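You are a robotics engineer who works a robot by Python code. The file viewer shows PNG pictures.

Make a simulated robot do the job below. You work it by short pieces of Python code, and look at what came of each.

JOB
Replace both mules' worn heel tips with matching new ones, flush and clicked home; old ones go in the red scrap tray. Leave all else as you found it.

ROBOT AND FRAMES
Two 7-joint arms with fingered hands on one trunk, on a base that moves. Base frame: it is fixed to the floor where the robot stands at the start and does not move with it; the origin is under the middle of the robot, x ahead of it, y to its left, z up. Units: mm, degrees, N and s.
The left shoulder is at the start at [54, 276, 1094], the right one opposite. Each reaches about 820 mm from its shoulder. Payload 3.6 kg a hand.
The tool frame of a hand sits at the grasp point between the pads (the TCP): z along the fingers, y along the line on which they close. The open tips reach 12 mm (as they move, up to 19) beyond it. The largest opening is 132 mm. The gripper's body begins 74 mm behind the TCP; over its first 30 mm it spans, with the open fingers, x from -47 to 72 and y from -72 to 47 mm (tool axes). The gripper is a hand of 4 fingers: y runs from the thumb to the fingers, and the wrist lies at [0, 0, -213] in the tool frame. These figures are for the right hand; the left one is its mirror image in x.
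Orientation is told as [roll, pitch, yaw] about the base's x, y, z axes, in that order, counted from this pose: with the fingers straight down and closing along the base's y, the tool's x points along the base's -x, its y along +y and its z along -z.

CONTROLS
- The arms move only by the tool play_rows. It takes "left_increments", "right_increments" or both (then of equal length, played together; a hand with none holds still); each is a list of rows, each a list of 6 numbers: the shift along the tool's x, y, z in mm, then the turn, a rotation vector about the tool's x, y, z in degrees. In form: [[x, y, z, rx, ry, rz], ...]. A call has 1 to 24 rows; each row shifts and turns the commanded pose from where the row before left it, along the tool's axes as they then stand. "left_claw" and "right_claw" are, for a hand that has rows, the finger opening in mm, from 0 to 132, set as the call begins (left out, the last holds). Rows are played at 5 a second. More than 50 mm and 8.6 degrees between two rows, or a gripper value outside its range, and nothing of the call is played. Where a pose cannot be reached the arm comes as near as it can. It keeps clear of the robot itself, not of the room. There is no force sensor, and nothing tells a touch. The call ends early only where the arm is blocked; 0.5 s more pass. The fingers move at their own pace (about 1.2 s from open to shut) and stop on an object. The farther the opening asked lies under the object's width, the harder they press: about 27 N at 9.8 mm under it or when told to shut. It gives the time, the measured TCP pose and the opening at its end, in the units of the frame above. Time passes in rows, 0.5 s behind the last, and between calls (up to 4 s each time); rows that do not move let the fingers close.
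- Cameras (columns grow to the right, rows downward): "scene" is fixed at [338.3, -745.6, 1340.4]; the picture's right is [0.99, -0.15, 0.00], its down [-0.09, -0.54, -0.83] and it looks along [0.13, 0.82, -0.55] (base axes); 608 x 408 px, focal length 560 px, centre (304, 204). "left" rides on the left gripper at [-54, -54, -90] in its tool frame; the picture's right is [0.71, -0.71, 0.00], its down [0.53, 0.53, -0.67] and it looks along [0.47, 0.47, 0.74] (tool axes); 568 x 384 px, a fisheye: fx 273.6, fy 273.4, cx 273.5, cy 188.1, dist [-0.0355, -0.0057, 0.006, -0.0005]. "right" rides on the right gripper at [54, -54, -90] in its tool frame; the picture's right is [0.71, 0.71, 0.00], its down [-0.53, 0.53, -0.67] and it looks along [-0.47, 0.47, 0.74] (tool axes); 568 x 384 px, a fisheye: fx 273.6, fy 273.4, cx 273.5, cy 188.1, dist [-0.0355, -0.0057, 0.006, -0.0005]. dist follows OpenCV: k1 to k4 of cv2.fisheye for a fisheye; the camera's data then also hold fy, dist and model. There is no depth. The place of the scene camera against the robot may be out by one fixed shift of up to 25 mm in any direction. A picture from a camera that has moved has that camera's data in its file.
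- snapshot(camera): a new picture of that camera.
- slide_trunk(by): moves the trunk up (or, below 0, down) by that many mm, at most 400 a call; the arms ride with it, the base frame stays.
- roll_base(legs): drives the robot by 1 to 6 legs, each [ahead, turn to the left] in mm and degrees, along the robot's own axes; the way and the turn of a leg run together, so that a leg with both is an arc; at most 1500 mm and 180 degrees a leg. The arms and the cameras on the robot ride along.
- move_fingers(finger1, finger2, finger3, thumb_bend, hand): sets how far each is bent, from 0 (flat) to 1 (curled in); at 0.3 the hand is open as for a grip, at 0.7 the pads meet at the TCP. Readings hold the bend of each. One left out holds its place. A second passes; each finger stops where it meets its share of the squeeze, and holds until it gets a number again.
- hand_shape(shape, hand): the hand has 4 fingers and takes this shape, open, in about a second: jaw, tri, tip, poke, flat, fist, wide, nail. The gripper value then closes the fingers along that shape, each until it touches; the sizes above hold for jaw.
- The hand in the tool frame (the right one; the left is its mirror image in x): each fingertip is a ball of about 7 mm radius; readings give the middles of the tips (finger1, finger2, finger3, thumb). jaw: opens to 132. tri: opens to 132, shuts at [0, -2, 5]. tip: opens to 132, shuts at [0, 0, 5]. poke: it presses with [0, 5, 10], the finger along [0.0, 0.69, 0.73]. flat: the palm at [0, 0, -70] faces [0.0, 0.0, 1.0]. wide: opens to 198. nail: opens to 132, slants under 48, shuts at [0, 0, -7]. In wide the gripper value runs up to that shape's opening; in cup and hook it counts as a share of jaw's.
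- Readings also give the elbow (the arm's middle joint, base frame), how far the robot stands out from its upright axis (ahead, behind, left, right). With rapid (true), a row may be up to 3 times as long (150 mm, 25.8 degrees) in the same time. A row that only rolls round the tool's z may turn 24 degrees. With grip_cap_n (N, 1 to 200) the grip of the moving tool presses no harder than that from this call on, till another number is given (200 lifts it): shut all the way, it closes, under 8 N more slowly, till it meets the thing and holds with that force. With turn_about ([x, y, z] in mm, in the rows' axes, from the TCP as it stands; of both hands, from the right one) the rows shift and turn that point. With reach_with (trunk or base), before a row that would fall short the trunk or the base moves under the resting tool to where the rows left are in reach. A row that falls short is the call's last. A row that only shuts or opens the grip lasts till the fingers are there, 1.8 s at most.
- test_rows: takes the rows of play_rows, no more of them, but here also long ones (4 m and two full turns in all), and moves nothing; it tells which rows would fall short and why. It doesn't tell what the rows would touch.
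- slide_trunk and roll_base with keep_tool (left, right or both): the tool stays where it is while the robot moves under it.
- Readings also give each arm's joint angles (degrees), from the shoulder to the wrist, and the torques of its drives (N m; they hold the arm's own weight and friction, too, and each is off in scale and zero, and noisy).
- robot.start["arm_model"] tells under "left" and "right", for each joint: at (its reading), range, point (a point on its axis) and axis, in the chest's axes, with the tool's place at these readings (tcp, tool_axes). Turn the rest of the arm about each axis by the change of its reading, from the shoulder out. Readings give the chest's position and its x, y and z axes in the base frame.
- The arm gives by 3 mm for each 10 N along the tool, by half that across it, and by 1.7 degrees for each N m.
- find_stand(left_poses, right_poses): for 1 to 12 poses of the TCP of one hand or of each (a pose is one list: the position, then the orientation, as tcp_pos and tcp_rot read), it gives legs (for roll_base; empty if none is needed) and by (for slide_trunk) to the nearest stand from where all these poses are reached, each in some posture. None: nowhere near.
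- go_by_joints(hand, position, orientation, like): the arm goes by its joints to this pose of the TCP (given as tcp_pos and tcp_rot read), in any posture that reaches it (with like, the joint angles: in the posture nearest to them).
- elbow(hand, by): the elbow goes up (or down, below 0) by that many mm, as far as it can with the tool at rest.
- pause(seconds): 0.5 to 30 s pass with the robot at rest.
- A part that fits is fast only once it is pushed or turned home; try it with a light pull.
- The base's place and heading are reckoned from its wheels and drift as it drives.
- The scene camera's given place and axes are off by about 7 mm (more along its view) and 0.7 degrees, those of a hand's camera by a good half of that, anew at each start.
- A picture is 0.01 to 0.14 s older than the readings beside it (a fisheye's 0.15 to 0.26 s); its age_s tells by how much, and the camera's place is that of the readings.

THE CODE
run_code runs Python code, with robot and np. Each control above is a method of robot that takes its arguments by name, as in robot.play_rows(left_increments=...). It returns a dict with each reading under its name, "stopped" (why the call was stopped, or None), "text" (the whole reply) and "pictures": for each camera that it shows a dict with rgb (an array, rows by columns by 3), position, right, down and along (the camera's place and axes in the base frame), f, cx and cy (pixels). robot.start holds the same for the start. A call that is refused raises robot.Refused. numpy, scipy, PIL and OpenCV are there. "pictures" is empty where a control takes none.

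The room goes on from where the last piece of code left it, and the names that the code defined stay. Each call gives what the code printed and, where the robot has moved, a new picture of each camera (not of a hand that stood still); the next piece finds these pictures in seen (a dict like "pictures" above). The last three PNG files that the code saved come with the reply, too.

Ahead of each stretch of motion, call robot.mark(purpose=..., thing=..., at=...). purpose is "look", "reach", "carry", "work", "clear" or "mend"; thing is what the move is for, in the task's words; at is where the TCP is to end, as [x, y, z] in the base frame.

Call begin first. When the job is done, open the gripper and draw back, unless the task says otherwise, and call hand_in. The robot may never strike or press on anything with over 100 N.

Request:
begin()

```text
The code runs in /workdir/runs/start0.
clock: 0.0
left_tcp_pos: [416.0, 51.0, 992.5]
left_tcp_rot: [0.0, 0.0, 0.0]
left_opening: 131.7
left_shape: jaw
left_bend: [0.3, 0.3, 0.3, 0.3]
left_fingertips: [[-72.8, -0.2, 4.7], [-0.1, 72.5, 4.8], [73.2, 0.1, 4.9], [0.6, -72.6, 5.5]]
left_joint angles: [98.1, 35.4, -62.9, 97.4, -79.1, 100.5, -5.8]
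left_joint torques: [11.88, 3.54, 5.64, -1.08, 0.0, -0.09, -0.05]
left_elbow: [359.6, 330.0, 1149.6]
right_tcp_pos: [337.8, -366.3, 1099.1]
right_tcp_rot: [0.2, 0.0, 0.0]
right_opening: 131.8
right_shape: jaw
right_bend: [0.3, 0.3, 0.3, 0.3]
right_fingertips: [[72.7, 0.6, 5.2], [0.2, 72.1, 5.0], [-71.9, -0.3, 5.2], [-0.6, -72.5, 5.0]]
right_joint angles: [82.7, 91.0, -38.0, 114.9, -59.8, 115.2, 143.7]
right_joint torques: [5.83, 4.99, 3.81, -2.1, -0.04, -0.06, -0.03]
right_elbow: [166.6, -555.9, 1177.0]
trunk travel left (down, up): [-350.0, 326.0]
robot x, y, heading: [1.0, 1.2, 0.1]
stands out: [496.0, 250.0, 388.0, 622.0]
chest position: [14.3, -0.6, 1070.9]
chest axes: [[0.998, 0.0, -0.0634], [0.0, 1.0, 0.0], [0.0634, 0.0, 0.998]]
at 0 s; pictures: scene, right, left
```

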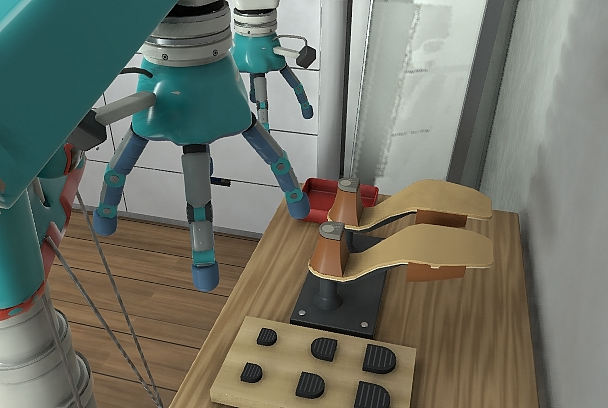

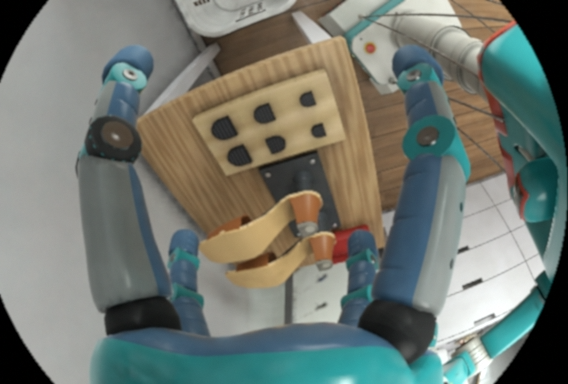

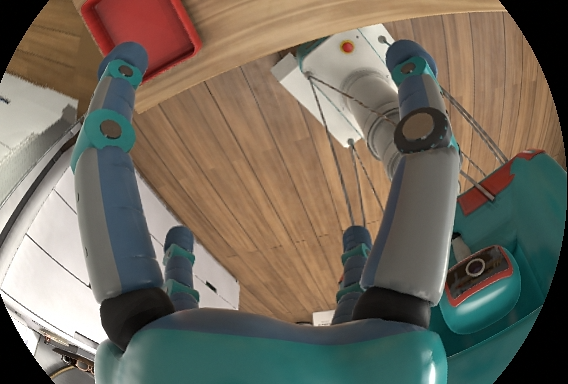

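```python
import numpy as np, cv2, json
from PIL import Image
s=robot.start
print(s.keys())
for k,p in s['pictures'].items():
    print(k,{a:(b if a!='rgb' else b.shape) for a,b in p.items()})
print(s['arm_model'])
print(s['text'])
def up(p,box,f,name):
    im=Image.fromarray(p['rgb']).crop(box)
    im=im.resize((im.width*f,im.height*f),Image.BICUBIC); im.save(name)
up(s['pictures']['scene'],(280,160,520,300),5,'a.png')
up(s['pictures']['scene'],(200,300,440,408),5,'b.png')
up(s['pictures']['right'],(180,50,400,300),4,'c.png')
```

```text
dict_keys(['stopped', 'text', 'clock', 'left_tcp_pos', 'left_tcp_rot', 'left_opening', 'left_shape', 'left_bend', 'left_fingertips', 'left_joint angles', 'left_joint torques', 'left_elbow', 'right_tcp_pos', 'right_tcp_rot', 'right_opening', 'right_shape', 'right_bend', 'right_fingertips', 'right_joint angles', 'right_joint torques', 'right_elbow', 'trunk travel left (down, up)', 'robot x, y, heading', 'stands out', 'chest position', 'chest axes', 'pictures', 'arm_model'])
scene {'position': array([ 338.3, -745.6, 1340.4]), 'right': array([ 0.9879, -0.155 ,  0.    ]), 'down': array([-0.0855, -0.5449, -0.8342]), 'along': array([ 0.1293,  0.8241, -0.5515]), 'f': 560.2, 'cx': 304.0, 'cy': 204.0, 'age_s': 0.11, 'rgb': (408, 608, 3)}
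right {'position': array([ 284.1, -420. , 1188.7]), 'right': array([-7.075e-01,  7.068e-01,  3.000e-04]), 'down': array([0.5253, 0.5257, 0.6691]), 'along': array([ 0.4727,  0.4735, -0.7431]), 'f': 273.6, 'cx': 273.5, 'cy': 188.1, 'fy': 273.4, 'dist': array([-0.0355, -0.0057,  0.006 , -0.0005]), 'model': 'fisheye', 'age_s': 0.226, 'rgb': (384, 568, 3)}
left {'position': array([ 470.6,   -2.7, 1083.7]), 'right': array([-7.086e-01, -7.056e-01,  1.000e-04]), 'down': array([-0.5244,  0.5268,  0.669 ]), 'along': array([-0.4721,  0.474 , -0.7433]), 'f': 273.6, 'cx': 273.5, 'cy': 188.1, 'fy': 273.4, 'dist': array([-0.0355, -0.0057,  0.006 , -0.0005]), 'model': 'fisheye', 'age_s': 0.247, 'rgb': (384, 568, 3)}
{'left': {'at': [98.1, 35.41, -62.85, 97.45, -79.08, 100.54, -5.79], 'range': [[-66.0, 170.0], [-23.0, 147.0], [-147.0, 147.0], [2.0, 144.0], [-164.0, 164.0], [-115.0, 115.0], [-172.0, 172.0]], 'point': [[19.0, 214.6, 1.4], [38.9, 275.9, 23.4], [126.9, 300.1, 44.1], [338.3, 328.9, 98.8], [374.4, 242.7, 123.4], [391.5, 51.1, 160.4], [395.0, 51.1, 105.5]], 'axis': [[0.0003, -0.9554, -0.2955], [-0.1418, -0.2925, 0.9457], [-0.9402, -0.2591, -0.2211], [0.2675, -0.1597, -0.9502], [-0.0873, 0.9781, -0.189], [0.9929, 0.1008, 0.0632], [-0.0635, 0.0001, 0.998]], 'slides': [False, False, False, False, False, False, False], 'tcp': [405.0, 51.1, -52.0], 'tool_axes': [[-0.998, 0.0001, -0.0635], [0.0001, 1.0, -0.0001], [0.0635, -0.0001, -0.998]]}, 'right': {'at': [82.65, 91.02, -38.0, 114.91, -59.79, 115.24, 143.74], 'range': [[-66.0, 170.0], [-23.0, 147.0], [-147.0, 147.0], [2.0, 144.0], [-164.0, 164.0], [-115.0, 115.0], [-172.0, 172.0]], 'point': [[19.0, -214.5, 1.5], [38.9, -277.4, 18.2], [64.7, -364.3, 41.6], [145.0, -556.1, 114.5], [207.4, -508.9, 171.2], [306.6, -366.2, 261.5], [310.2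, -366.1, 206.6]], 'axis': [[-0.0003, -0.9553, 0.2956], [-0.127, -0.2931, -0.9476], [0.276, -0.9281, 0.2501], [-0.6726, -0.0006, 0.74], [0.5066, 0.7287, 0.461], [-0.8047, 0.5916, -0.0509], [0.0642, 0.0015, -0.9979]], 'slides': [False, False, False, False, False, False, False], 'tcp': [320.3, -365.9, 49.1], 'tool_axes': [[-0.9979, 0.0001, -0.0642], [0.0, 1.0, 0.0015], [0.0642, 0.0015, -0.9979]]}}
clock: 0.0
left_tcp_pos: [416.0, 51.0, 992.5]
left_tcp_rot: [0.0, 0.0, 0.0]
left_opening: 131.7
left_shape: jaw
left_bend: [0.3, 0.3, 0.3, 0.3]
left_fingertips: [[-72.8, -0.2, 4.7], [-0.1, 72.5, 4.8], [73.2, 0.1, 4.9], [0.6, -72.6, 5.5]]
left_joint angles: [98.1, 35.4, -62.9, 97.4, -79.1, 100.5, -5.8]
left_joint torques: [11.88, 3.54, 5.64, -1.08, 0.0, -0.09, -0.05]
left_elbow: [359.6, 330.0, 1149.6]
right_tcp_pos: [337.8, -366.3, 1099.1]
right_tcp_rot: [0.2, 0.0, 0.0]
right_opening: 131.8
right_shape: jaw
right_bend: [0.3, 0.3, 0.3, 0.3]
right_fingertips: [[72.7, 0.6, 5.2], [0.2, 72.1, 5.0], [-71.9, -0.3, 5.2], [-0.6, -72.5, 5.0]]
right_joint angles: [82.7, 91.0, -38.0, 114.9, -59.8, 115.2, 143.7]
right_joint torques: [5.83, 4.99, 3.81, -2.1, -0.04, -0.06, -0.03]
right_elbow: [166.6, -555.9, 1177.0]
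trunk travel left (down, up): [-350.0, 326.0]
robot x, y, heading: [1.0, 1.2, 0.1]
stands out: [496.0, 250.0, 388.0, 622.0]
chest position: [14.3, -0.6, 1070.9]
chest axes: [[0.998, 0.0, -0.0634], [0.0, 1.0, 0.0], [0.0634, 0.0, 0.998]]
at 0 s; pictures: a.png, b.png, c.png
```

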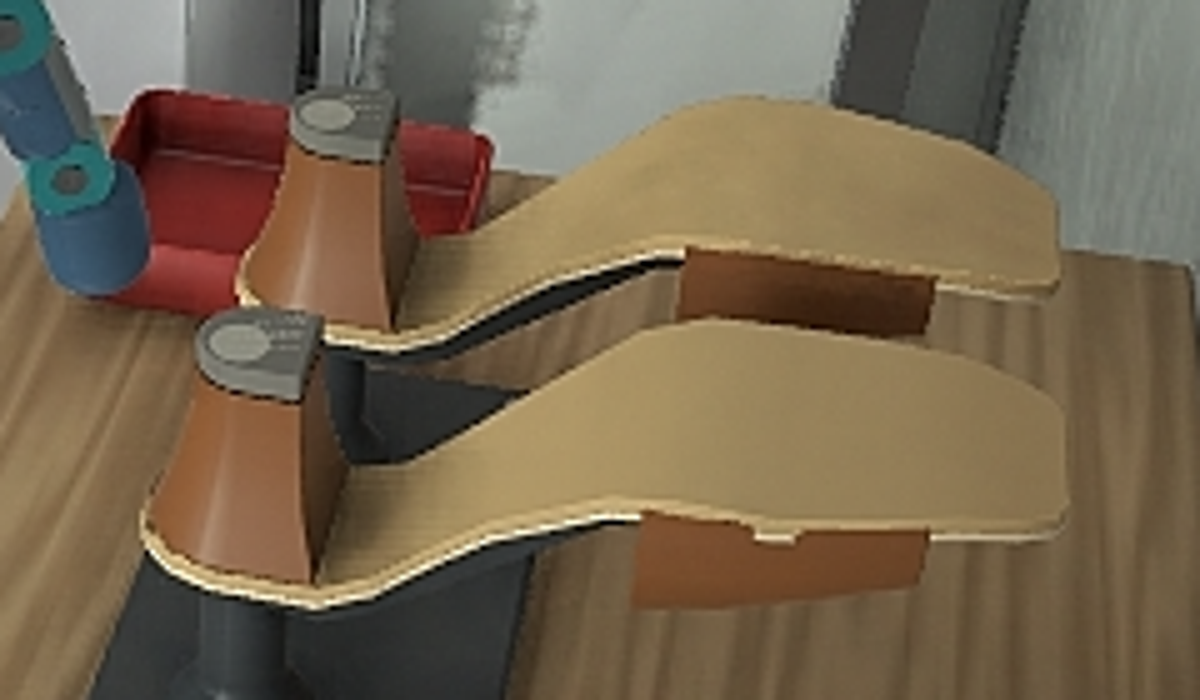

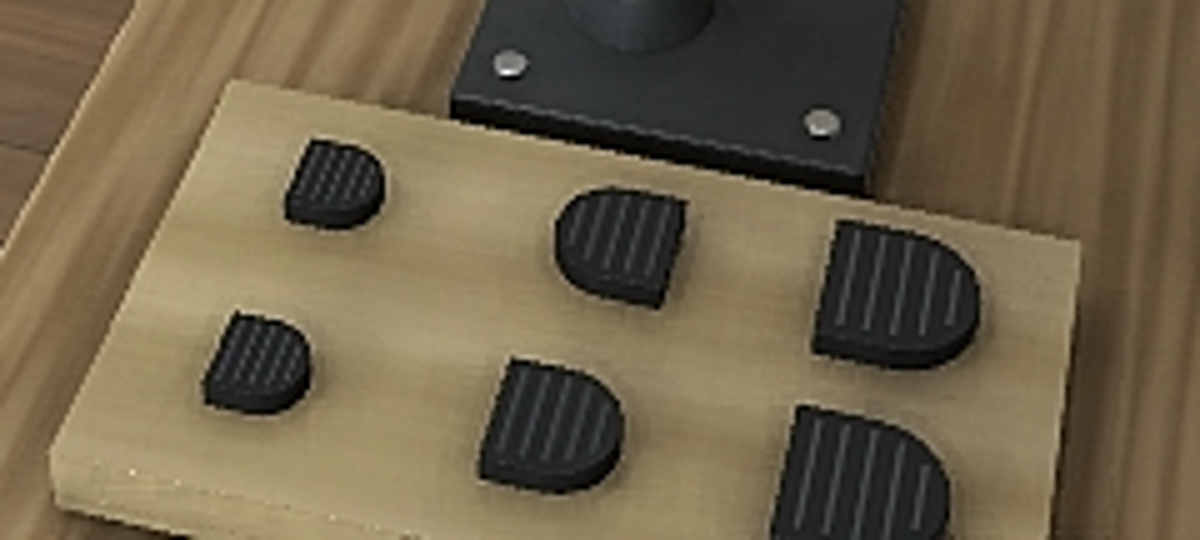

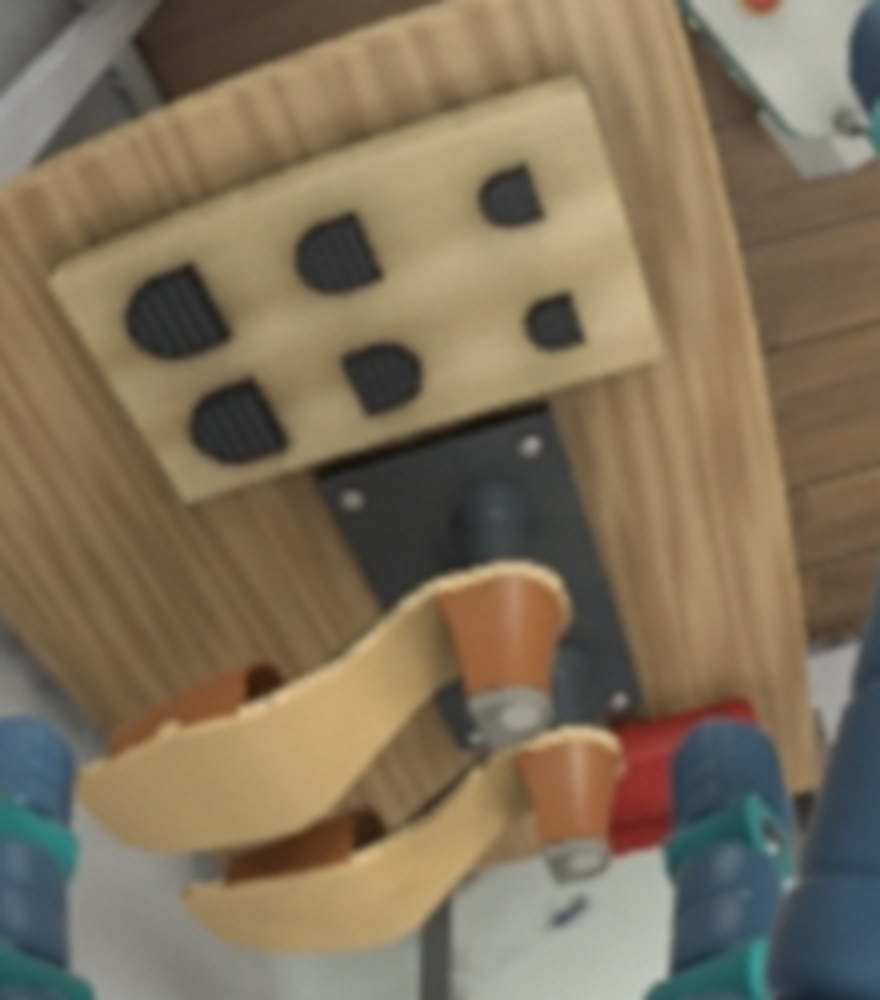

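```python
from scipy.spatial.transform import Rotation as Rot
from scipy.optimize import least_squares
def ray(p,u,v):
    if p.get('model')=='fisheye':
        K=np.array([[p['f'],0,p['cx']],[0,p['fy'],p['cy']],[0,0,1]])
        xd=(u-p['cx'])/p['f']; yd=(v-p['cy'])/p['fy']; rd=np.hypot(xd,yd); th=rd
        k=p['dist']
        for i in range(20):
            f=th*(1+k[0]*th**2+k[1]*th**4+k[2]*th**6+k[3]*th**8)-rd
            df=1+3*k[0]*th**2+5*k[1]*th**4+7*k[2]*th**6+9*k[3]*th**8
            th-=f/df
        d=np.array([np.sin(th)*xd/max(rd,1e-9),np.sin(th)*yd/max(rd,1e-9),np.cos(th)])
    else:
        d=np.array([(u-p['cx'])/p['f'],(v-p['cy'])/p['f'],1.])
    d=d[0]*np.array(p['right'])+d[1]*np.array(p['down'])+d[2]*np.array(p['along'])
    return np.array(p['position'],float),d/np.linalg.norm(d)
def proj(p,X):
    X=np.atleast_2d(np.array(X,float))-p['position']
    x=X@p['right'];y=X@p['down'];z=X@p['along']
    if p.get('model')=='fisheye':
        r=np.hypot(x,y);th=np.arctan2(r,z);k=p['dist']
        rd=th*(1+k[0]*th**2+k[1]*th**4+k[2]*th**6+k[3]*th**8)
        return np.c_[p['cx']+p['f']*rd*x/r,p['cy']+p['fy']*rd*y/r]
    return np.c_[p['cx']+p['f']*x/z,p['cy']+p['f']*y/z]
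def tri(*obs):
    A=np.zeros((3,3));b=np.zeros(3);R=[]
    for p,u,v in obs:
        o,d=ray(p,u,v);M=np.eye(3)-np.outer(d,d);A+=M;b+=M@o;R.append((o,M))
    X=np.linalg.solve(A,b)
    return X.round(1),[round(float(np.linalg.norm(M@(X-o))),1) for o,M in R]
def onz(p,u,v,z):
    o,d=ray(p,u,v);return o+d*(z-o[2])/d[2]
S0=s['pictures']['scene'];R0=s['pictures']['right'];L0=s['pictures']['left']
a=lambda x,y:(S0,280+x/5-.5,160+y/5-.5)
b=lambda x,y:(S0,200+x/5-.5,300+y/5-.5)
c=lambda x,y:(R0,180+x/4-.5,50+y/4-.5)
pts={'heel near':(a(240,343),c(518,715)),'heel far':(a(327,115),c(582,858)),
'screw1':(b(510,63),c(530,445)),'screw2':(b(822,123),c(351,498)),
'board c1':(b(232,80),c(660,355)),'board c2':(b(1080,242),c(186,502)),'board c3':(b(50,457),c(582,85)),
's1':(b(338,175),c(556,323)),'s2':(b(260,355),c(512,197)),'m1':(b(622,238),c(384,378)),'m2':(b(553,417),c(340,256)),'l1':(b(897,283),c(238,423)),
'toe near':(a(1066,520),c(82,775)),'toe far':(a(1058,285),c(186,893))}
for k,v in pts.items(): print(k,tri(*v))
up(L0,(60,0,260,120),5,'a.png')
up(S0,(280,160,400,260),8,'b.png')
```

```text
heel near (array([ 462.9, -167.4,  924.1]), [10.0, 10.0])
heel far (array([503.4, -76.1, 932.3]), [7.9, 7.9])
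screw1 (array([ 432.9, -168.6,  781.6]), [12.4, 12.4])
screw2 (array([ 513.5, -205. ,  782.2]), [12.0, 12.0])
board c1 (array([ 356.7, -167.7,  785.2]), [13.5, 13.5])
board c2 (array([ 568.6, -260.3,  785.5]), [11.7, 11.7])
board c3 (array([ 304.5, -275.4,  764.3]), [13.1, 13.1])
s1 (array([ 381. , -211.7,  787.8]), [11.9, 11.9])
s2 (array([ 356.8, -264.6,  781.4]), [12.1, 12.1])
m1 (array([ 451.4, -244.1,  788.8]), [12.5, 12.5])
m2 (array([ 425.2, -294.6,  782.5]), [11.6, 11.6])
l1 (array([ 515.6, -271.9,  789.3]), [10.0, 10.0])
toe near (array([ 662.9, -234.8,  890.1]), [6.3, 6.3])
toe far (array([ 699.4, -145. ,  898.7]), [7.2, 7.2])
at 0 s; pictures: a.png, b.png
```

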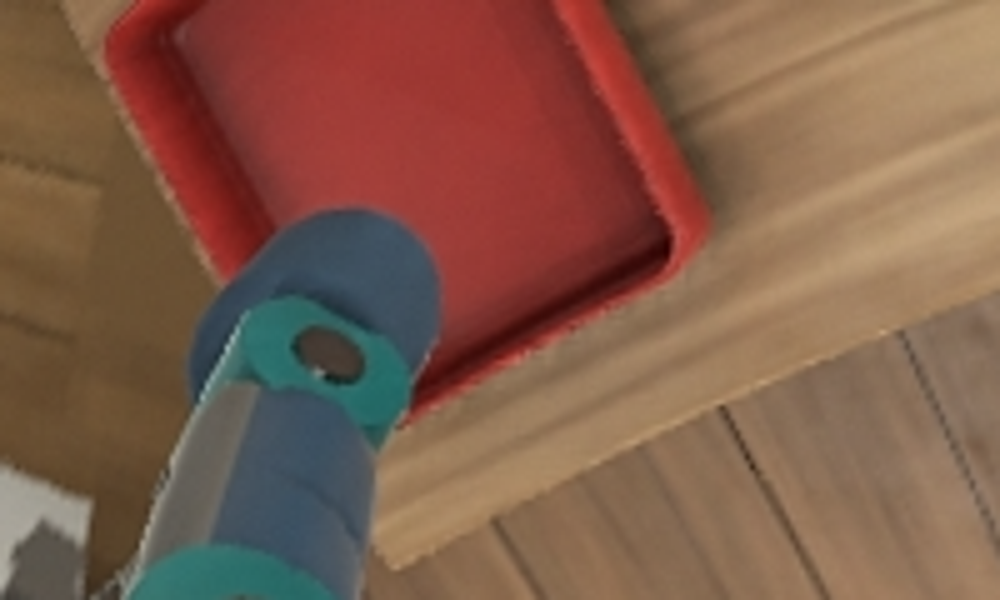

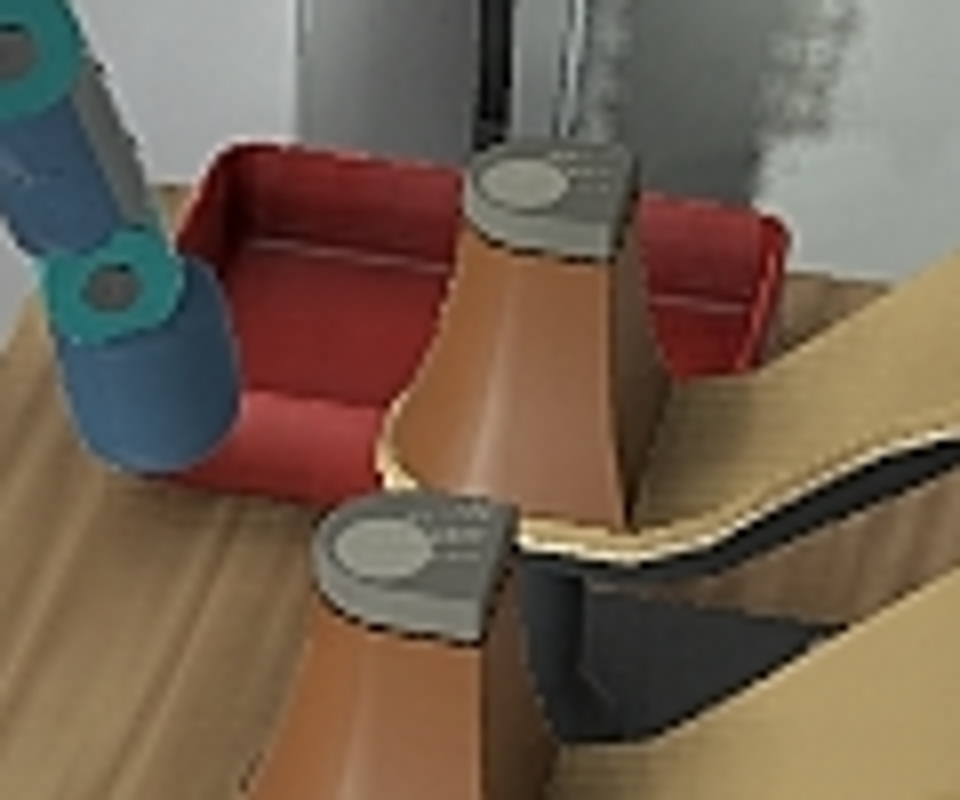

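```python
from PIL import ImageDraw
R00=np.diag([-1.,1,-1])
def Rm(rpy): return Rot.from_euler('xyz',rpy,degrees=True).as_matrix()@R00
def tips(r,h): return np.array(r[h+'_tcp_pos'])+np.array(r[h+'_fingertips'])@Rm(r[h+'_tcp_rot']).T
def over(p,box,f,name,pts=(),lines=(),gamma=1.0,grid=0):
    rgb=(255*(p['rgb']/255.)**gamma).astype(np.uint8)
    im=Image.fromarray(rgb).crop(box)
    im=im.resize((im.width*f,im.height*f),Image.BICUBIC); d=ImageDraw.Draw(im)
    T=lambda uv:[((u+.5-box[0])*f,(v+.5-box[1])*f) for u,v in uv]
    if len(pts):
        for x,y in T(proj(p,pts)): d.line([x-5,y,x+5,y],fill='yellow');d.line([x,y-5,x,y+5],fill='yellow')
    for i,L in enumerate(lines): d.line(T(proj(p,L)),fill=['lime','magenta','cyan','red'][i%4])
    if name: im.save(name)
    return im
print(proj(S0,tips(s,'right')),proj(S0,tips(s,'left')))
over(S0,(60,60,340,310),4,'a.png',np.r_[tips(s,'right'),tips(s,'left')])
over(R0,(0,0,568,384),2,'b.png',tips(s,'right'))
over(L0,(0,0,568,384),2,'c.png',tips(s,'left'))
```

```text
[[136.79286837 210.20612287]
 [226.01932397 159.12400507]
 [318.43365581 195.42845778]
 [235.62672032 259.43992691]] [[320.24594683 105.70967687]
 [268.80379899  90.83913021]
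 [225.7013519  111.78509211]
 [278.80174865 129.7089912 ]]
at 0 s; pictures: a.png, b.png, c.png
```

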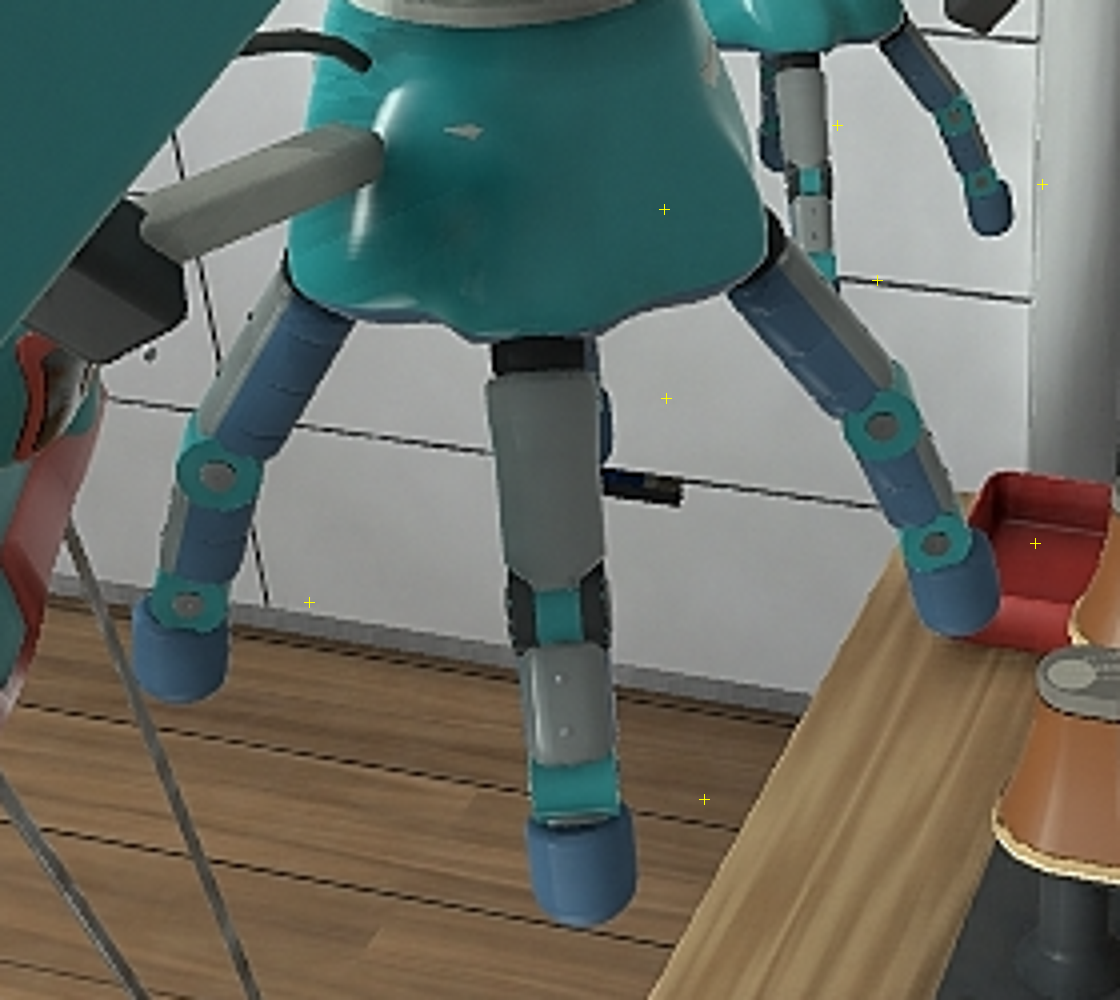

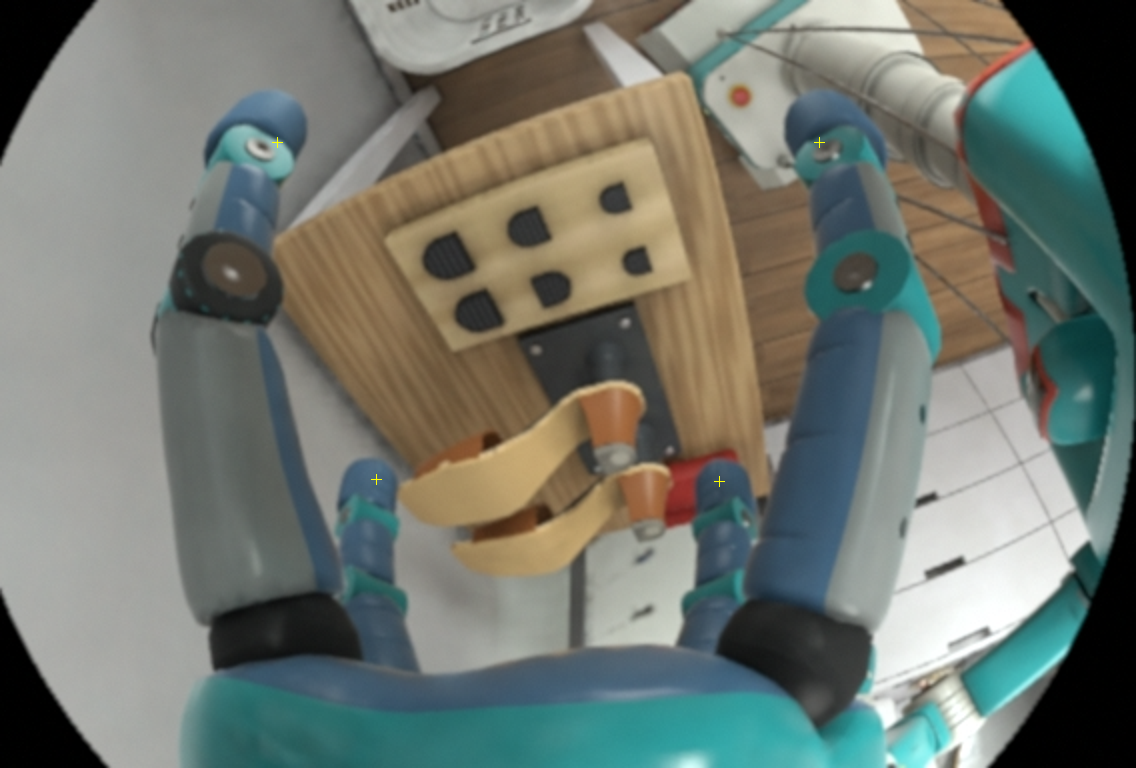

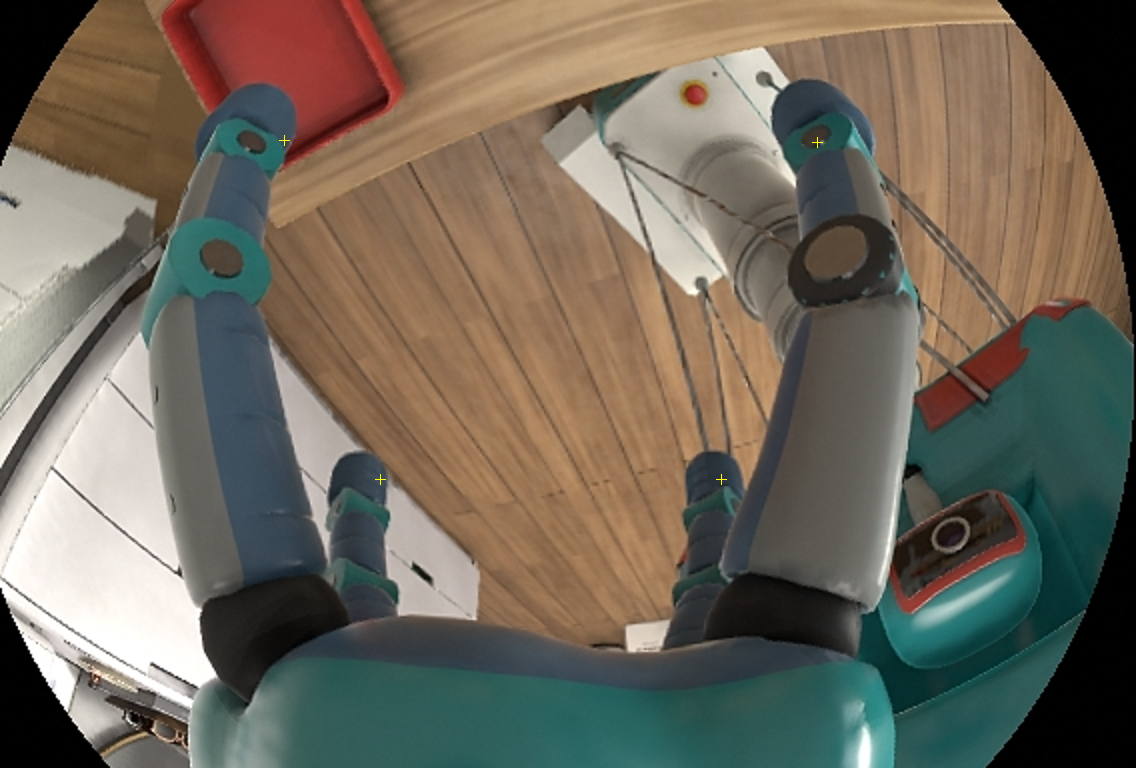

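```python
def adj(p,x):
    q=dict(p);Rr=Rot.from_rotvec(np.radians(x[3:6])).as_matrix()
    q['position']=p['position']+x[:3]
    for k in('right','down','along'):q[k]=Rr@p[k]
    return q
tr=tips(s,'right');tl=tips(s,'left')
obsS=[(tr[0],(181,668)),(tr[2],(958,598)),(tr[3],(582,885)),(tl[0],(991,214))]
def res(x):
    S=adj(S0,x);r=[]
    for X,(u,v) in obsS: r+=list((proj(S,X)[0]-[60+u/4-.5,60+v/4-.5])/1.5)
    for k,(A,B) in pts.items():
        if 'toe' in k: continue
        X,_=tri((S,)+A[1:],B); 
        o1,d1=ray(S,*A[1:]);o2,d2=ray(*B);n=np.cross(d1,d2);n/=np.linalg.norm(n)
        r.append((o1-o2)@n/5)
    return np.r_[r,x[:3]/18,x[3:]/.6]
f=least_squares(res,np.zeros(6));print(f.x.round(2),f.fun.round(1))
xS=f.x;S=adj(S0,xS)
for k,(A,B) in pts.items(): print(k,tri((S,)+A[1:],B))
# tray rim
for uv in [(280+235/8,160+143/8),(280+790/8,160+213/8)]: print(onz(S,*uv,785))
for uv in [(60+105/5,45/5),(60+710/5,225/5)]: print(onz(L0,*uv,785))
print(tri((S,280+30/8,160+290/8),(L0,60+395/5,570/5)))
print(robot.test_rows.__doc__, robot.play_rows.__doc__)
```

```text
[18.75 21.49 -5.74  0.38  0.06 -0.33] [ 0.   0.1 -0.9  0.4  0.8 -0.3  0.6 -0.4  0.3  0.2 -0.   0.2  0.1  0.3
 -0.1 -0.5 -0.4  0.1 -0.4 -0.6  1.   1.2 -0.3  0.6  0.1 -0.5]
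heel near (array([ 482.4, -140.6,  909.1]), [0.6, 0.6])
heel far (array([529.7, -33.5, 910.5]), [0.5, 0.5])
screw1 (array([ 444.4, -158.1,  781.2]), [0.0, 0.0])
screw2 (array([ 524.5, -196. ,  783. ]), [0.5, 0.5])
board c1 (array([ 367.4, -161.9,  790.8]), [0.2, 0.2])
board c2 (array([ 577. , -254.2,  790.3]), [0.7, 0.7])
board c3 (array([ 315.2, -279.3,  790.1]), [0.4, 0.4])
s1 (array([ 390.6, -208. ,  796.6]), [1.2, 1.2])
s2 (array([ 365.7, -264.6,  798.2]), [1.1, 1.1])
m1 (array([ 460.6, -238.3,  794.6]), [0.1, 0.1])
m2 (array([ 432.8, -291.7,  795.1]), [1.1, 1.1])
l1 (array([ 523.5, -266.8,  796.1]), [1.6, 1.6])
toe near (array([ 673.9, -227. ,  890.6]), [2.0, 2.0])
toe far (array([ 715.7, -131.9,  894.8]), [0.1, 0.1])
[516.50029803 197.94014679 785.        ]
[640.03151871 144.38886961 785.        ]
[652.56922339 145.26437881 785.        ]
[485.45870226  93.406447   785.        ]
(array([491.9, 295.1, 685.4]), [14.7, 14.7])
None None
at 0 s; pictures: none, as the robot has not moved
```

```python
from scipy.spatial.transform import Slerp
last=dict(s)
def pose(h,r=None):
    r=r or last
    return np.array(r[h+'_tcp_pos'],float),Rm(r[h+'_tcp_rot'])
def rows_from(P0,R0_,seq):
    out=[];P,R=P0,R0_
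    for Pn,Rn in seq:
        out.append(list(map(float,np.r_[R.T@(Pn-P),np.degrees(Rot.from_matrix(R.T@Rn).as_rotvec())])));P,R=Pn,Rn
    return out
def test(h,wps):
    P,R=pose(h)
    rows=rows_from(P,R,[(np.array(w[:3],float),Rm(w[3:])) for w in wps])
    r=robot.test_rows(**{h+'_increments':rows});print(h,wps[-1],'->',r['text'][:700]);return r
r=test('left',[[530,-34,960,0,0,65.5],[530,-34,908,0,0,65.5],[530,-34,950,0,0,65.5],[555,112,930,0,0,65.5],[555,112,800,0,0,65.5]])
print(r.keys())
r=test('left',[[482,-141,960,0,0,65.5],[482,-141,908,0,0,65.5]])
r=test('left',[[482,-141,960,0,0,-24.5],[482,-141,908,0,0,-24.5]])
r=test('right',[[482,-141,960,0,0,65.5],[482,-141,908,0,0,65.5],[530,-34,950,0,0,65.5],[530,-34,908,0,0,65.5],[530,-34,950,0,0,65.5],[555,105,930,0,0,65.5],[555,105,810,0,0,65.5]])
r=test('right',[[482,-141,960,0,0,-24.5],[482,-141,908,0,0,-24.5],[530,-34,950,0,0,-24.5],[530,-34,908,0,0,-24.5]])
r=test('right',[[433,-292,900,0,0,120],[433,-292,850,0,0,245.5],[433,-292,800,0,0,245.5]])
r=test('right',[[460,-238,900,0,0,-24.5],[460,-238,800,0,0,-24.5]])
```

```text
left [555, 112, 800, 0, 0, 65.5] -> every row is in reach
left fingertips at the last pose, as now bent (base frame): [[584.0, 178.0, 797.0], [488.0, 142.0, 797.0], [524.0, 46.0, 797.0], [620.0, 82.0, 797.0]]
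dict_keys(['stopped', 'text', 'every row is in reach', 'left fingertips at the last pose, as now bent (base frame)', 'pictures'])
left [482, -141, 908, 0, 0, 65.5] -> left hand would fall short: row 1, 2 (row 1: the arm would meet the robot's body; short by 38.0 mm and 12.0 degrees; no clear posture reaches the last pose from here; it does with the base 100.0 mm ahead and 0.0 to the left and the trunk moved by -150.0; it does with the tool turned by [-6.0, -14.0, 0.0] degrees about the base axes; with reach_with the robot looks for a place from which the rows are in reach)
left fingertips at the last pose, as now bent (base frame): [[511.0, -75.0, 905.0], [415.0, -111.0, 905.0], [451.0, -207.0, 905.0], [547.0, -171.0, 905.0]]
left [482, -141, 908, 0, 0, -24.5] -> left hand would fall short: row 1, 2 (row 1: the arm would meet the robot's body; short by 36.0 mm and 4.0 degrees; no clear posture reaches the last pose from here; it does with the base 200.0 mm ahead and 0.0 to the left and the trunk moved by -150.0; it does with the tool turned by [-6.0, -14.0, 0.0] degrees about the base axes; with reach_with the robot looks for a place from which the rows are in reach)
left fingertips at the last pose, as now bent (base frame): [[547.0, -171.0, 905.0], [511.0, -75.0, 905.0], [415.0, -111.0, 905.0], [451.0, -207.0, 905.0]]
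right [555, 105, 810, 0, 0, 65.5] -> right hand would fall short: row 6, 7 (row 6: the arm would meet the other arm; short by 69.0 mm and 0.0 degrees; no clear posture reaches the last pose from here; it does with the base 100.0 mm ahead and 0.0 to the left and the trunk moved by -300.0; with reach_with the robot looks for a place from which the rows are in reach)
right fingertips at the last pose, as now bent (base frame): [[524.0, 39.0, 806.0], [489.0, 135.0, 806.0], [584.0, 170.0, 806.0], [621.0, 75.0, 806.0]]
right [530, -34, 908, 0, 0, -24.5] -> every row is in reach
right fingertips at the last pose, as now bent (base frame): [[464.0, -4.0, 904.0], [559.0, 31.0, 904.0], [595.0, -64.0, 904.0], [499.0, -100.0, 904.0]]
right [433, -292, 800, 0, 0, 245.5] -> every row is in reach
right fingertips at the last pose, as now bent (base frame): [[462.0, -227.0, 797.0], [498.0, -322.0, 797.0], [402.0, -358.0, 797.0], [366.0, -262.0, 797.0]]
right [460, -238, 800, 0, 0, -24.5] -> every row is in reach
right fingertips at the last pose, as now bent (base frame): [[394.0, -208.0, 797.0], [489.0, -173.0, 797.0], [525.0, -268.0, 797.0], [429.0, -305.0, 797.0]]
at 0 s; pictures: scene
```

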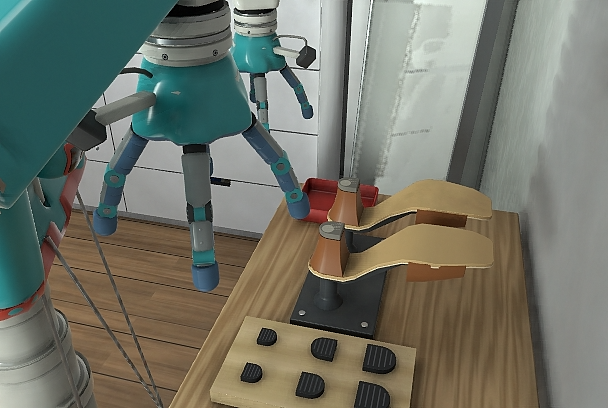

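```python
def test2(wr,wl):
    P,R=pose('right');rr=rows_from(P,R,[(np.array(w[:3],float),w[3] if len(w)==4 else Rm(w[3:])) for w in wr])
    P,R=pose('left');rl=rows_from(P,R,[(np.array(w[:3],float),Rm(w[3:])) for w in wl])
    while len(rl)<len(rr): rl.append([0.]*6)
    r=robot.test_rows(right_increments=rr,left_increments=rl);print(wr[-1][:3],'->',r['text'][:500]);return r
def tilt(yaw,az,deg):
    # fingers lean toward azimuth az
    ax=np.array([np.sin(np.radians(az)),-np.cos(np.radians(az)),0])
    return Rot.from_rotvec(ax*np.radians(deg)).as_matrix()@Rm([0,0,yaw])
print(tilt(0,40,20)[:,2])
for yaw in(-24.5,0,65.5):
  for t in (0,12,20):
    print(yaw,t)
    test2([[482,-141,960,0,0,yaw],[482,-141,908,0,0,yaw],[482,-141,960,0,0,yaw],[530,60,950,tilt(yaw,38,t)],[550,108,800,tilt(yaw,38,t)]],[[380,320,1010,0,0,0]])
print(onz(S,240,232,0),onz(S,300,240,0))
```

```text
[ 0.26200263  0.21984631 -0.93969262]
-24.5 0
[550, 108, 800] -> right hand would fall short: row 4, 5 (row 4: the arm would meet the robot's body; short by 15.0 mm and 0.0 degrees; no clear posture reaches the last pose from here; it does with the base 200.0 mm ahead and 0.0 to the left and the trunk moved by -150.0; with reach_with the robot looks for a place from which the rows are in reach)
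left fingertips at the last pose, as now bent (base frame): [[452.0, 320.0, 1007.0], [379.0, 393.0, 1007.0], [306.0, 320.0, 1007.0], [379.0, 247.0, 1007.0]]
right fing
-24.5 12
[550, 108, 800] -> right hand would fall short: row 5 (row 5: the arm would meet the robot's body; short by 109.0 mm and 0.0 degrees; the last pose is in reach with the trunk moved by -350.0 mm; with reach_with the robot looks for a place from which the rows are in reach)
left fingertips at the last pose, as now bent (base frame): [[452.0, 320.0, 1007.0], [379.0, 393.0, 1007.0], [306.0, 320.0, 1007.0], [379.0, 247.0, 1007.0]]
right fingertips at the last pose, as now bent (base frame): [[485.0, 139.0, 789.0], [579
-24.5 20
[550, 108, 800] -> right hand would fall short: row 5 (row 5: the arm would meet the robot's body; short by 128.0 mm and 0.0 degrees; the last pose is in reach with the trunk moved by 50.0 mm; with reach_with the robot looks for a place from which the rows are in reach)
left fingertips at the last pose, as now bent (base frame): [[452.0, 320.0, 1007.0], [379.0, 393.0, 1007.0], [306.0, 320.0, 1007.0], [379.0, 247.0, 1007.0]]
right fingertips at the last pose, as now bent (base frame): [[487.0, 140.0, 785.0], [577.0
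0 0
[550, 108, 800] -> right hand would fall short: row 5 (row 5: the arm would meet the robot's body; short by 146.0 mm and 0.0 degrees; no clear posture reaches the last pose from here; it does with the base 200.0 mm ahead and 0.0 to the left and the trunk moved by -150.0; with reach_with the robot looks for a place from which the rows are in reach)
left fingertips at the last pose, as now bent (base frame): [[452.0, 320.0, 1007.0], [379.0, 393.0, 1007.0], [306.0, 320.0, 1007.0], [379.0, 247.0, 1007.0]]
right finger
0 12
[550, 108, 800] -> every row is in reach
left fingertips at the last pose, as now bent (base frame): [[452.0, 320.0, 1007.0], [379.0, 393.0, 1007.0], [306.0, 320.0, 1007.0], [379.0, 247.0, 1007.0]]
right fingertips at the last pose, as now bent (base frame): [[479.0, 109.0, 784.0], [549.0, 180.0, 805.0], [621.0, 108.0, 808.0], [551.0, 36.0, 787.0]]
0 20
[550, 108, 800] -> every row is in reach
left fingertips at the last pose, as now bent (base frame): [[452.0, 320.0, 1007.0], [379.0, 393.0, 1007.0], [306.0, 320.0, 1007.0], [379.0, 247.0, 1007.0]]
right fingertips at the last pose, as now bent (base frame): [[481.0, 111.0, 777.0], [549.0, 179.0, 811.0], [620.0, 107.0, 816.0], [553.0, 37.0, 781.0]]
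65.5 0
[550, 108, 800] -> right hand would fall short: row 5 (row 5: the arm would meet the robot's body; short by 144.0 mm and 0.0 degrees; no clear posture reaches the last pose from here; it does with the base 200.0 mm ahead and 0.0 to the left and the trunk moved by -150.0; with reach_with the robot looks for a place from which the rows are in reach)
left fingertips at the last pose, as now bent (base frame): [[452.0, 320.0, 1007.0], [379.0, 393.0, 1007.0], [306.0, 320.0, 1007.0], [379.0, 247.0, 1007.0]]
right finger
65.5 12
[550, 108, 800] -> every row is in reach
left fingertips at the last pose, as now bent (base frame): [[452.0, 320.0, 1007.0], [379.0, 393.0, 1007.0], [306.0, 320.0, 1007.0], [379.0, 247.0, 1007.0]]
right fingertips at the last pose, as now bent (base frame): [[521.0, 44.0, 783.0], [485.0, 139.0, 789.0], [579.0, 173.0, 809.0], [616.0, 78.0, 803.0]]
65.5 20
[550, 108, 800] -> every row is in reach
left fingertips at the last pose, as now bent (base frame): [[452.0, 320.0, 1007.0], [379.0, 393.0, 1007.0], [306.0, 320.0, 1007.0], [379.0, 247.0, 1007.0]]
right fingertips at the last pose, as now bent (base frame): [[524.0, 46.0, 775.0], [487.0, 140.0, 785.0], [577.0, 172.0, 818.0], [615.0, 77.0, 808.0]]
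[ 393.88171234 1134.42052028    0.        ] [ 625.46274258 1041.25740158    0.        ]
at 0 s; pictures: scene
```

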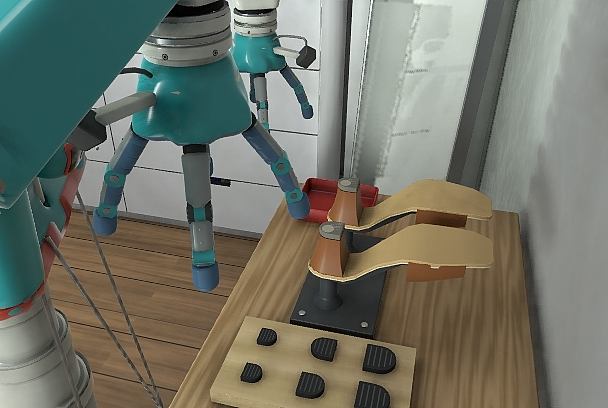

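```python
cmd={h:pose(h,s) for h in('left','right')}
cmd['right']=(cmd['right'][0],Rm([0.1,0,0]))
LOG=[]
def W(w): return (np.array(w[:3],float), w[3] if len(w)==4 else Rm(w[3:]))
def path(h,wps,step=40,rstep=8,blend=25,n=None,ease=True):
    K=[cmd[h]]+[W(w) for w in wps]
    L=[max(np.linalg.norm(K[i+1][0]-K[i][0])/step,np.degrees(Rot.from_matrix(K[i][1].T@K[i+1][1]).magnitude())/rstep,1e-6) for i in range(len(K)-1)]
    T=np.r_[0,np.cumsum(L)];sl=Slerp(T,Rot.from_matrix([k[1] for k in K]));PP=np.array([k[0] for k in K])
    lin=lambda t:np.array([np.interp(t,T,PP[:,j]) for j in range(3)])
    def at(t):
        w=min(blend/step,t,T[-1]-t)
        return np.mean([lin(u) for u in np.linspace(t-w,t+w,9)],0),sl(np.clip(t,0,T[-1])).as_matrix()
    if n is None: n=int(np.ceil(T[-1]+(1 if ease and T[-1]>1.5 else 0)))
    v=np.ones(n)
    if ease and n>=3: v[0]=v[-1]=.5
    ts=np.cumsum(v)/v.sum()*T[-1]
    return [at(t) for t in ts]
def show(r,h):
    print('t',r['clock'],'stopped',r['stopped'])
    for k in h:
        print(k,'pos',r[k+'_tcp_pos'],'rot',r[k+'_tcp_rot'],'open',r[k+'_opening'],'cmd',cmd[k][0].round(1))
        print('  tips',r[k+'_fingertips'],'bend',r[k+'_bend']);print('  q',r[k+'_joint angles'],'tq',r[k+'_joint torques'],'elbow',r[k+'_elbow'])
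def play(right=None,left=None,**kw):
    global last
    a={};hs=[]
    for h,seq in(('right',right),('left',left)):
        if seq is not None: a[h+'_increments']=rows_from(*cmd[h],seq);hs.append(h)
    n=max(len(v) for v in a.values())
    for v in a.values(): v+= [[0.]*6]*(n-len(v))
    r=robot.play_rows(**a,**kw)
    for h,seq in(('right',right),('left',left)):
        if seq is not None: cmd[h]=seq[-1]
    last=r;LOG.append(r);show(r,hs);return r
def dry(right=None,left=None):
    a={h+'_increments':rows_from(*cmd[h],seq) for h,seq in(('right',right),('left',left)) if seq is not None}
    n=max(len(v) for v in a.values())
    for v in a.values(): v+= [[0.]*6]*(n-len(v))
    t=robot.test_rows(**a)['text'];ok='every row is in reach' in t
    if not ok: print(t)
    return ok
PIC={}
def snap(name,cam='right'):
    r=robot.snapshot(camera=cam);p=r['pictures'][cam];p=dict(p);p['r']={k:v for k,v in r.items() if k!='pictures'};PIC[name]=p;return p
robot.mark(purpose='reach',thing="near mule's worn heel tip",at=[482,-141,910])
r=play(right=path('right',[[430,-225,990,0,0,48]]),right_claw=70)
print(r['pictures'].keys())
p=snap('v1');print(p['r'].keys())
over(p,(0,0,568,384),2,'a.png')
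```

```text
t 2.1 stopped None
right pos [429.5, -225.2, 991.4] rot [0.0, 0.0, 48.2] open 69.9 cmd [ 430. -225.  990.]
  tips [[41.2, 0.6, 4.5], [0.7, 40.8, 5.1], [-40.4, 0.6, 5.1], [0.4, -41.8, 5.4]] bend [0.49, 0.49, 0.49, 0.49]
  q [86.2, 62.4, -56.6, 109.3, -77.9, 102.6, 109.3] tq [8.77, 5.67, 4.89, -1.0, 0.03, -0.1, -0.03] elbow [294.5, -470.8, 1136.2]
dict_keys([])
dict_keys(['stopped', 'text', 'taken'])
at 2 s; pictures: scene, right, a.png
```

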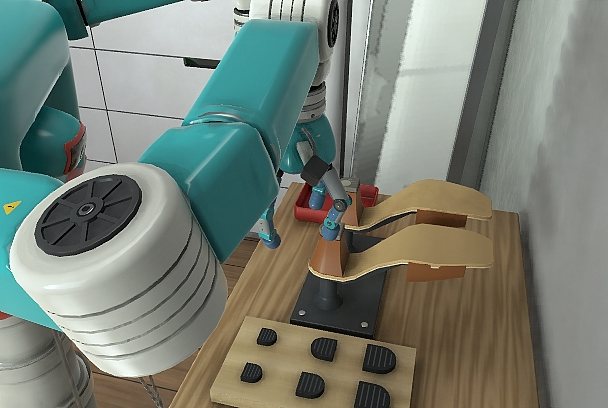

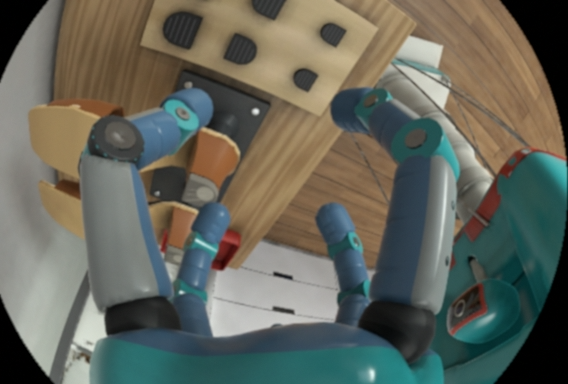

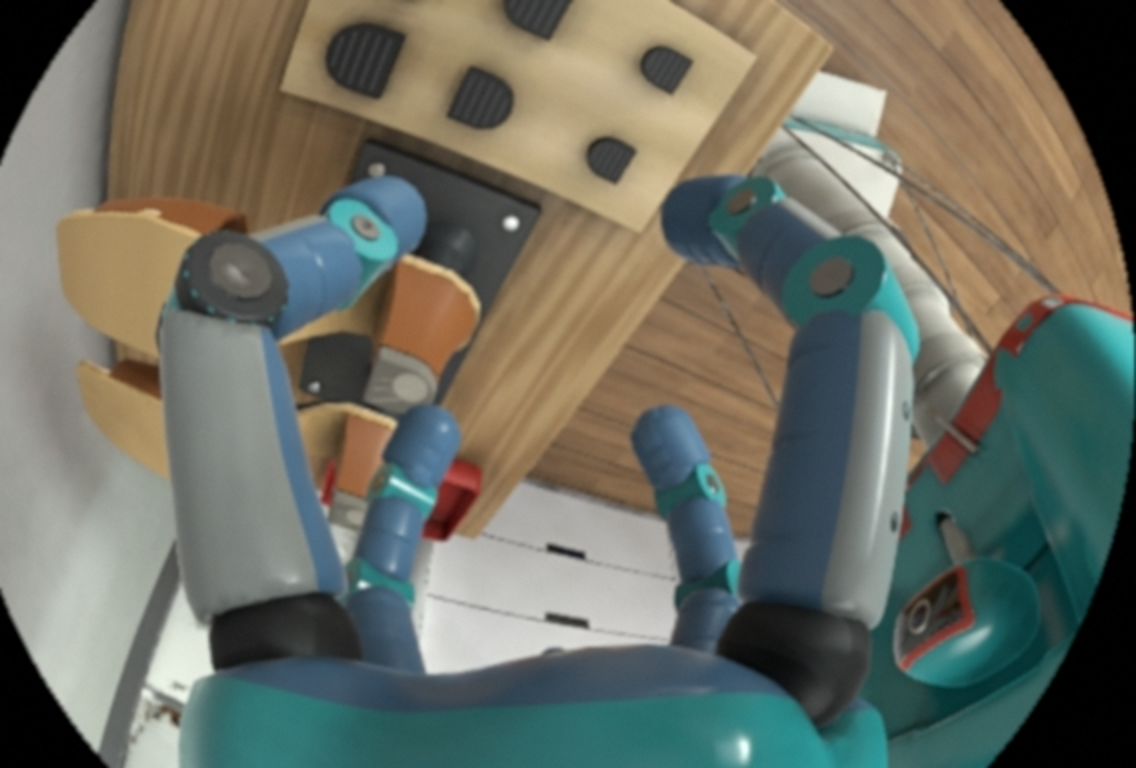

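```python
PIC['v0']=R0
PIC['v1']['r']=last
def snap(name,cam='right'):
    r=robot.snapshot(camera=cam);p=dict(r['pictures'][cam]);p['r']=last;PIC[name]=p;return p
v1=PIC['v1']
print({k:v for k,v in v1.items() if k not in('rgb','r')})
print(tri((v1,410/2-.5,388/2-.5),c(518,715)),tri((v1,410/2-.5,388/2-.5),(S,)+a(240,343)[1:]))
print(tri((v1,511/2-.5,223/2-.5),c(530,445)),tri((v1,511/2-.5,223/2-.5),(S,)+b(510,63)[1:]))
over(v1,(150,110,270,230),8,'a.png',[[482.4,-140.6,909.1]])
over(v1,(130,0,390,130),4,'b.png')
```

```text
{'position': array([ 433.3, -300.8, 1081.5]), 'right': array([-0.9985, -0.0551, -0.0017]), 'down': array([-0.0421,  0.7429,  0.668 ]), 'along': array([-0.0355,  0.6671, -0.7441]), 'f': 273.6, 'cx': 273.5, 'cy': 188.1, 'fy': 273.4, 'dist': array([-0.0355, -0.0057,  0.006 , -0.0005]), 'model': 'fisheye', 'age_s': 0.219}
(array([ 487. , -133.3,  904.2]), [1.1, 1.1]) (array([ 486.6, -128.2,  900. ]), [1.8, 1.8])
(array([ 448.9, -150.1,  769.4]), [0.5, 0.5]) (array([ 447. , -151.8,  774.6]), [1.5, 1.5])
at 2 s; pictures: a.png, b.png
```

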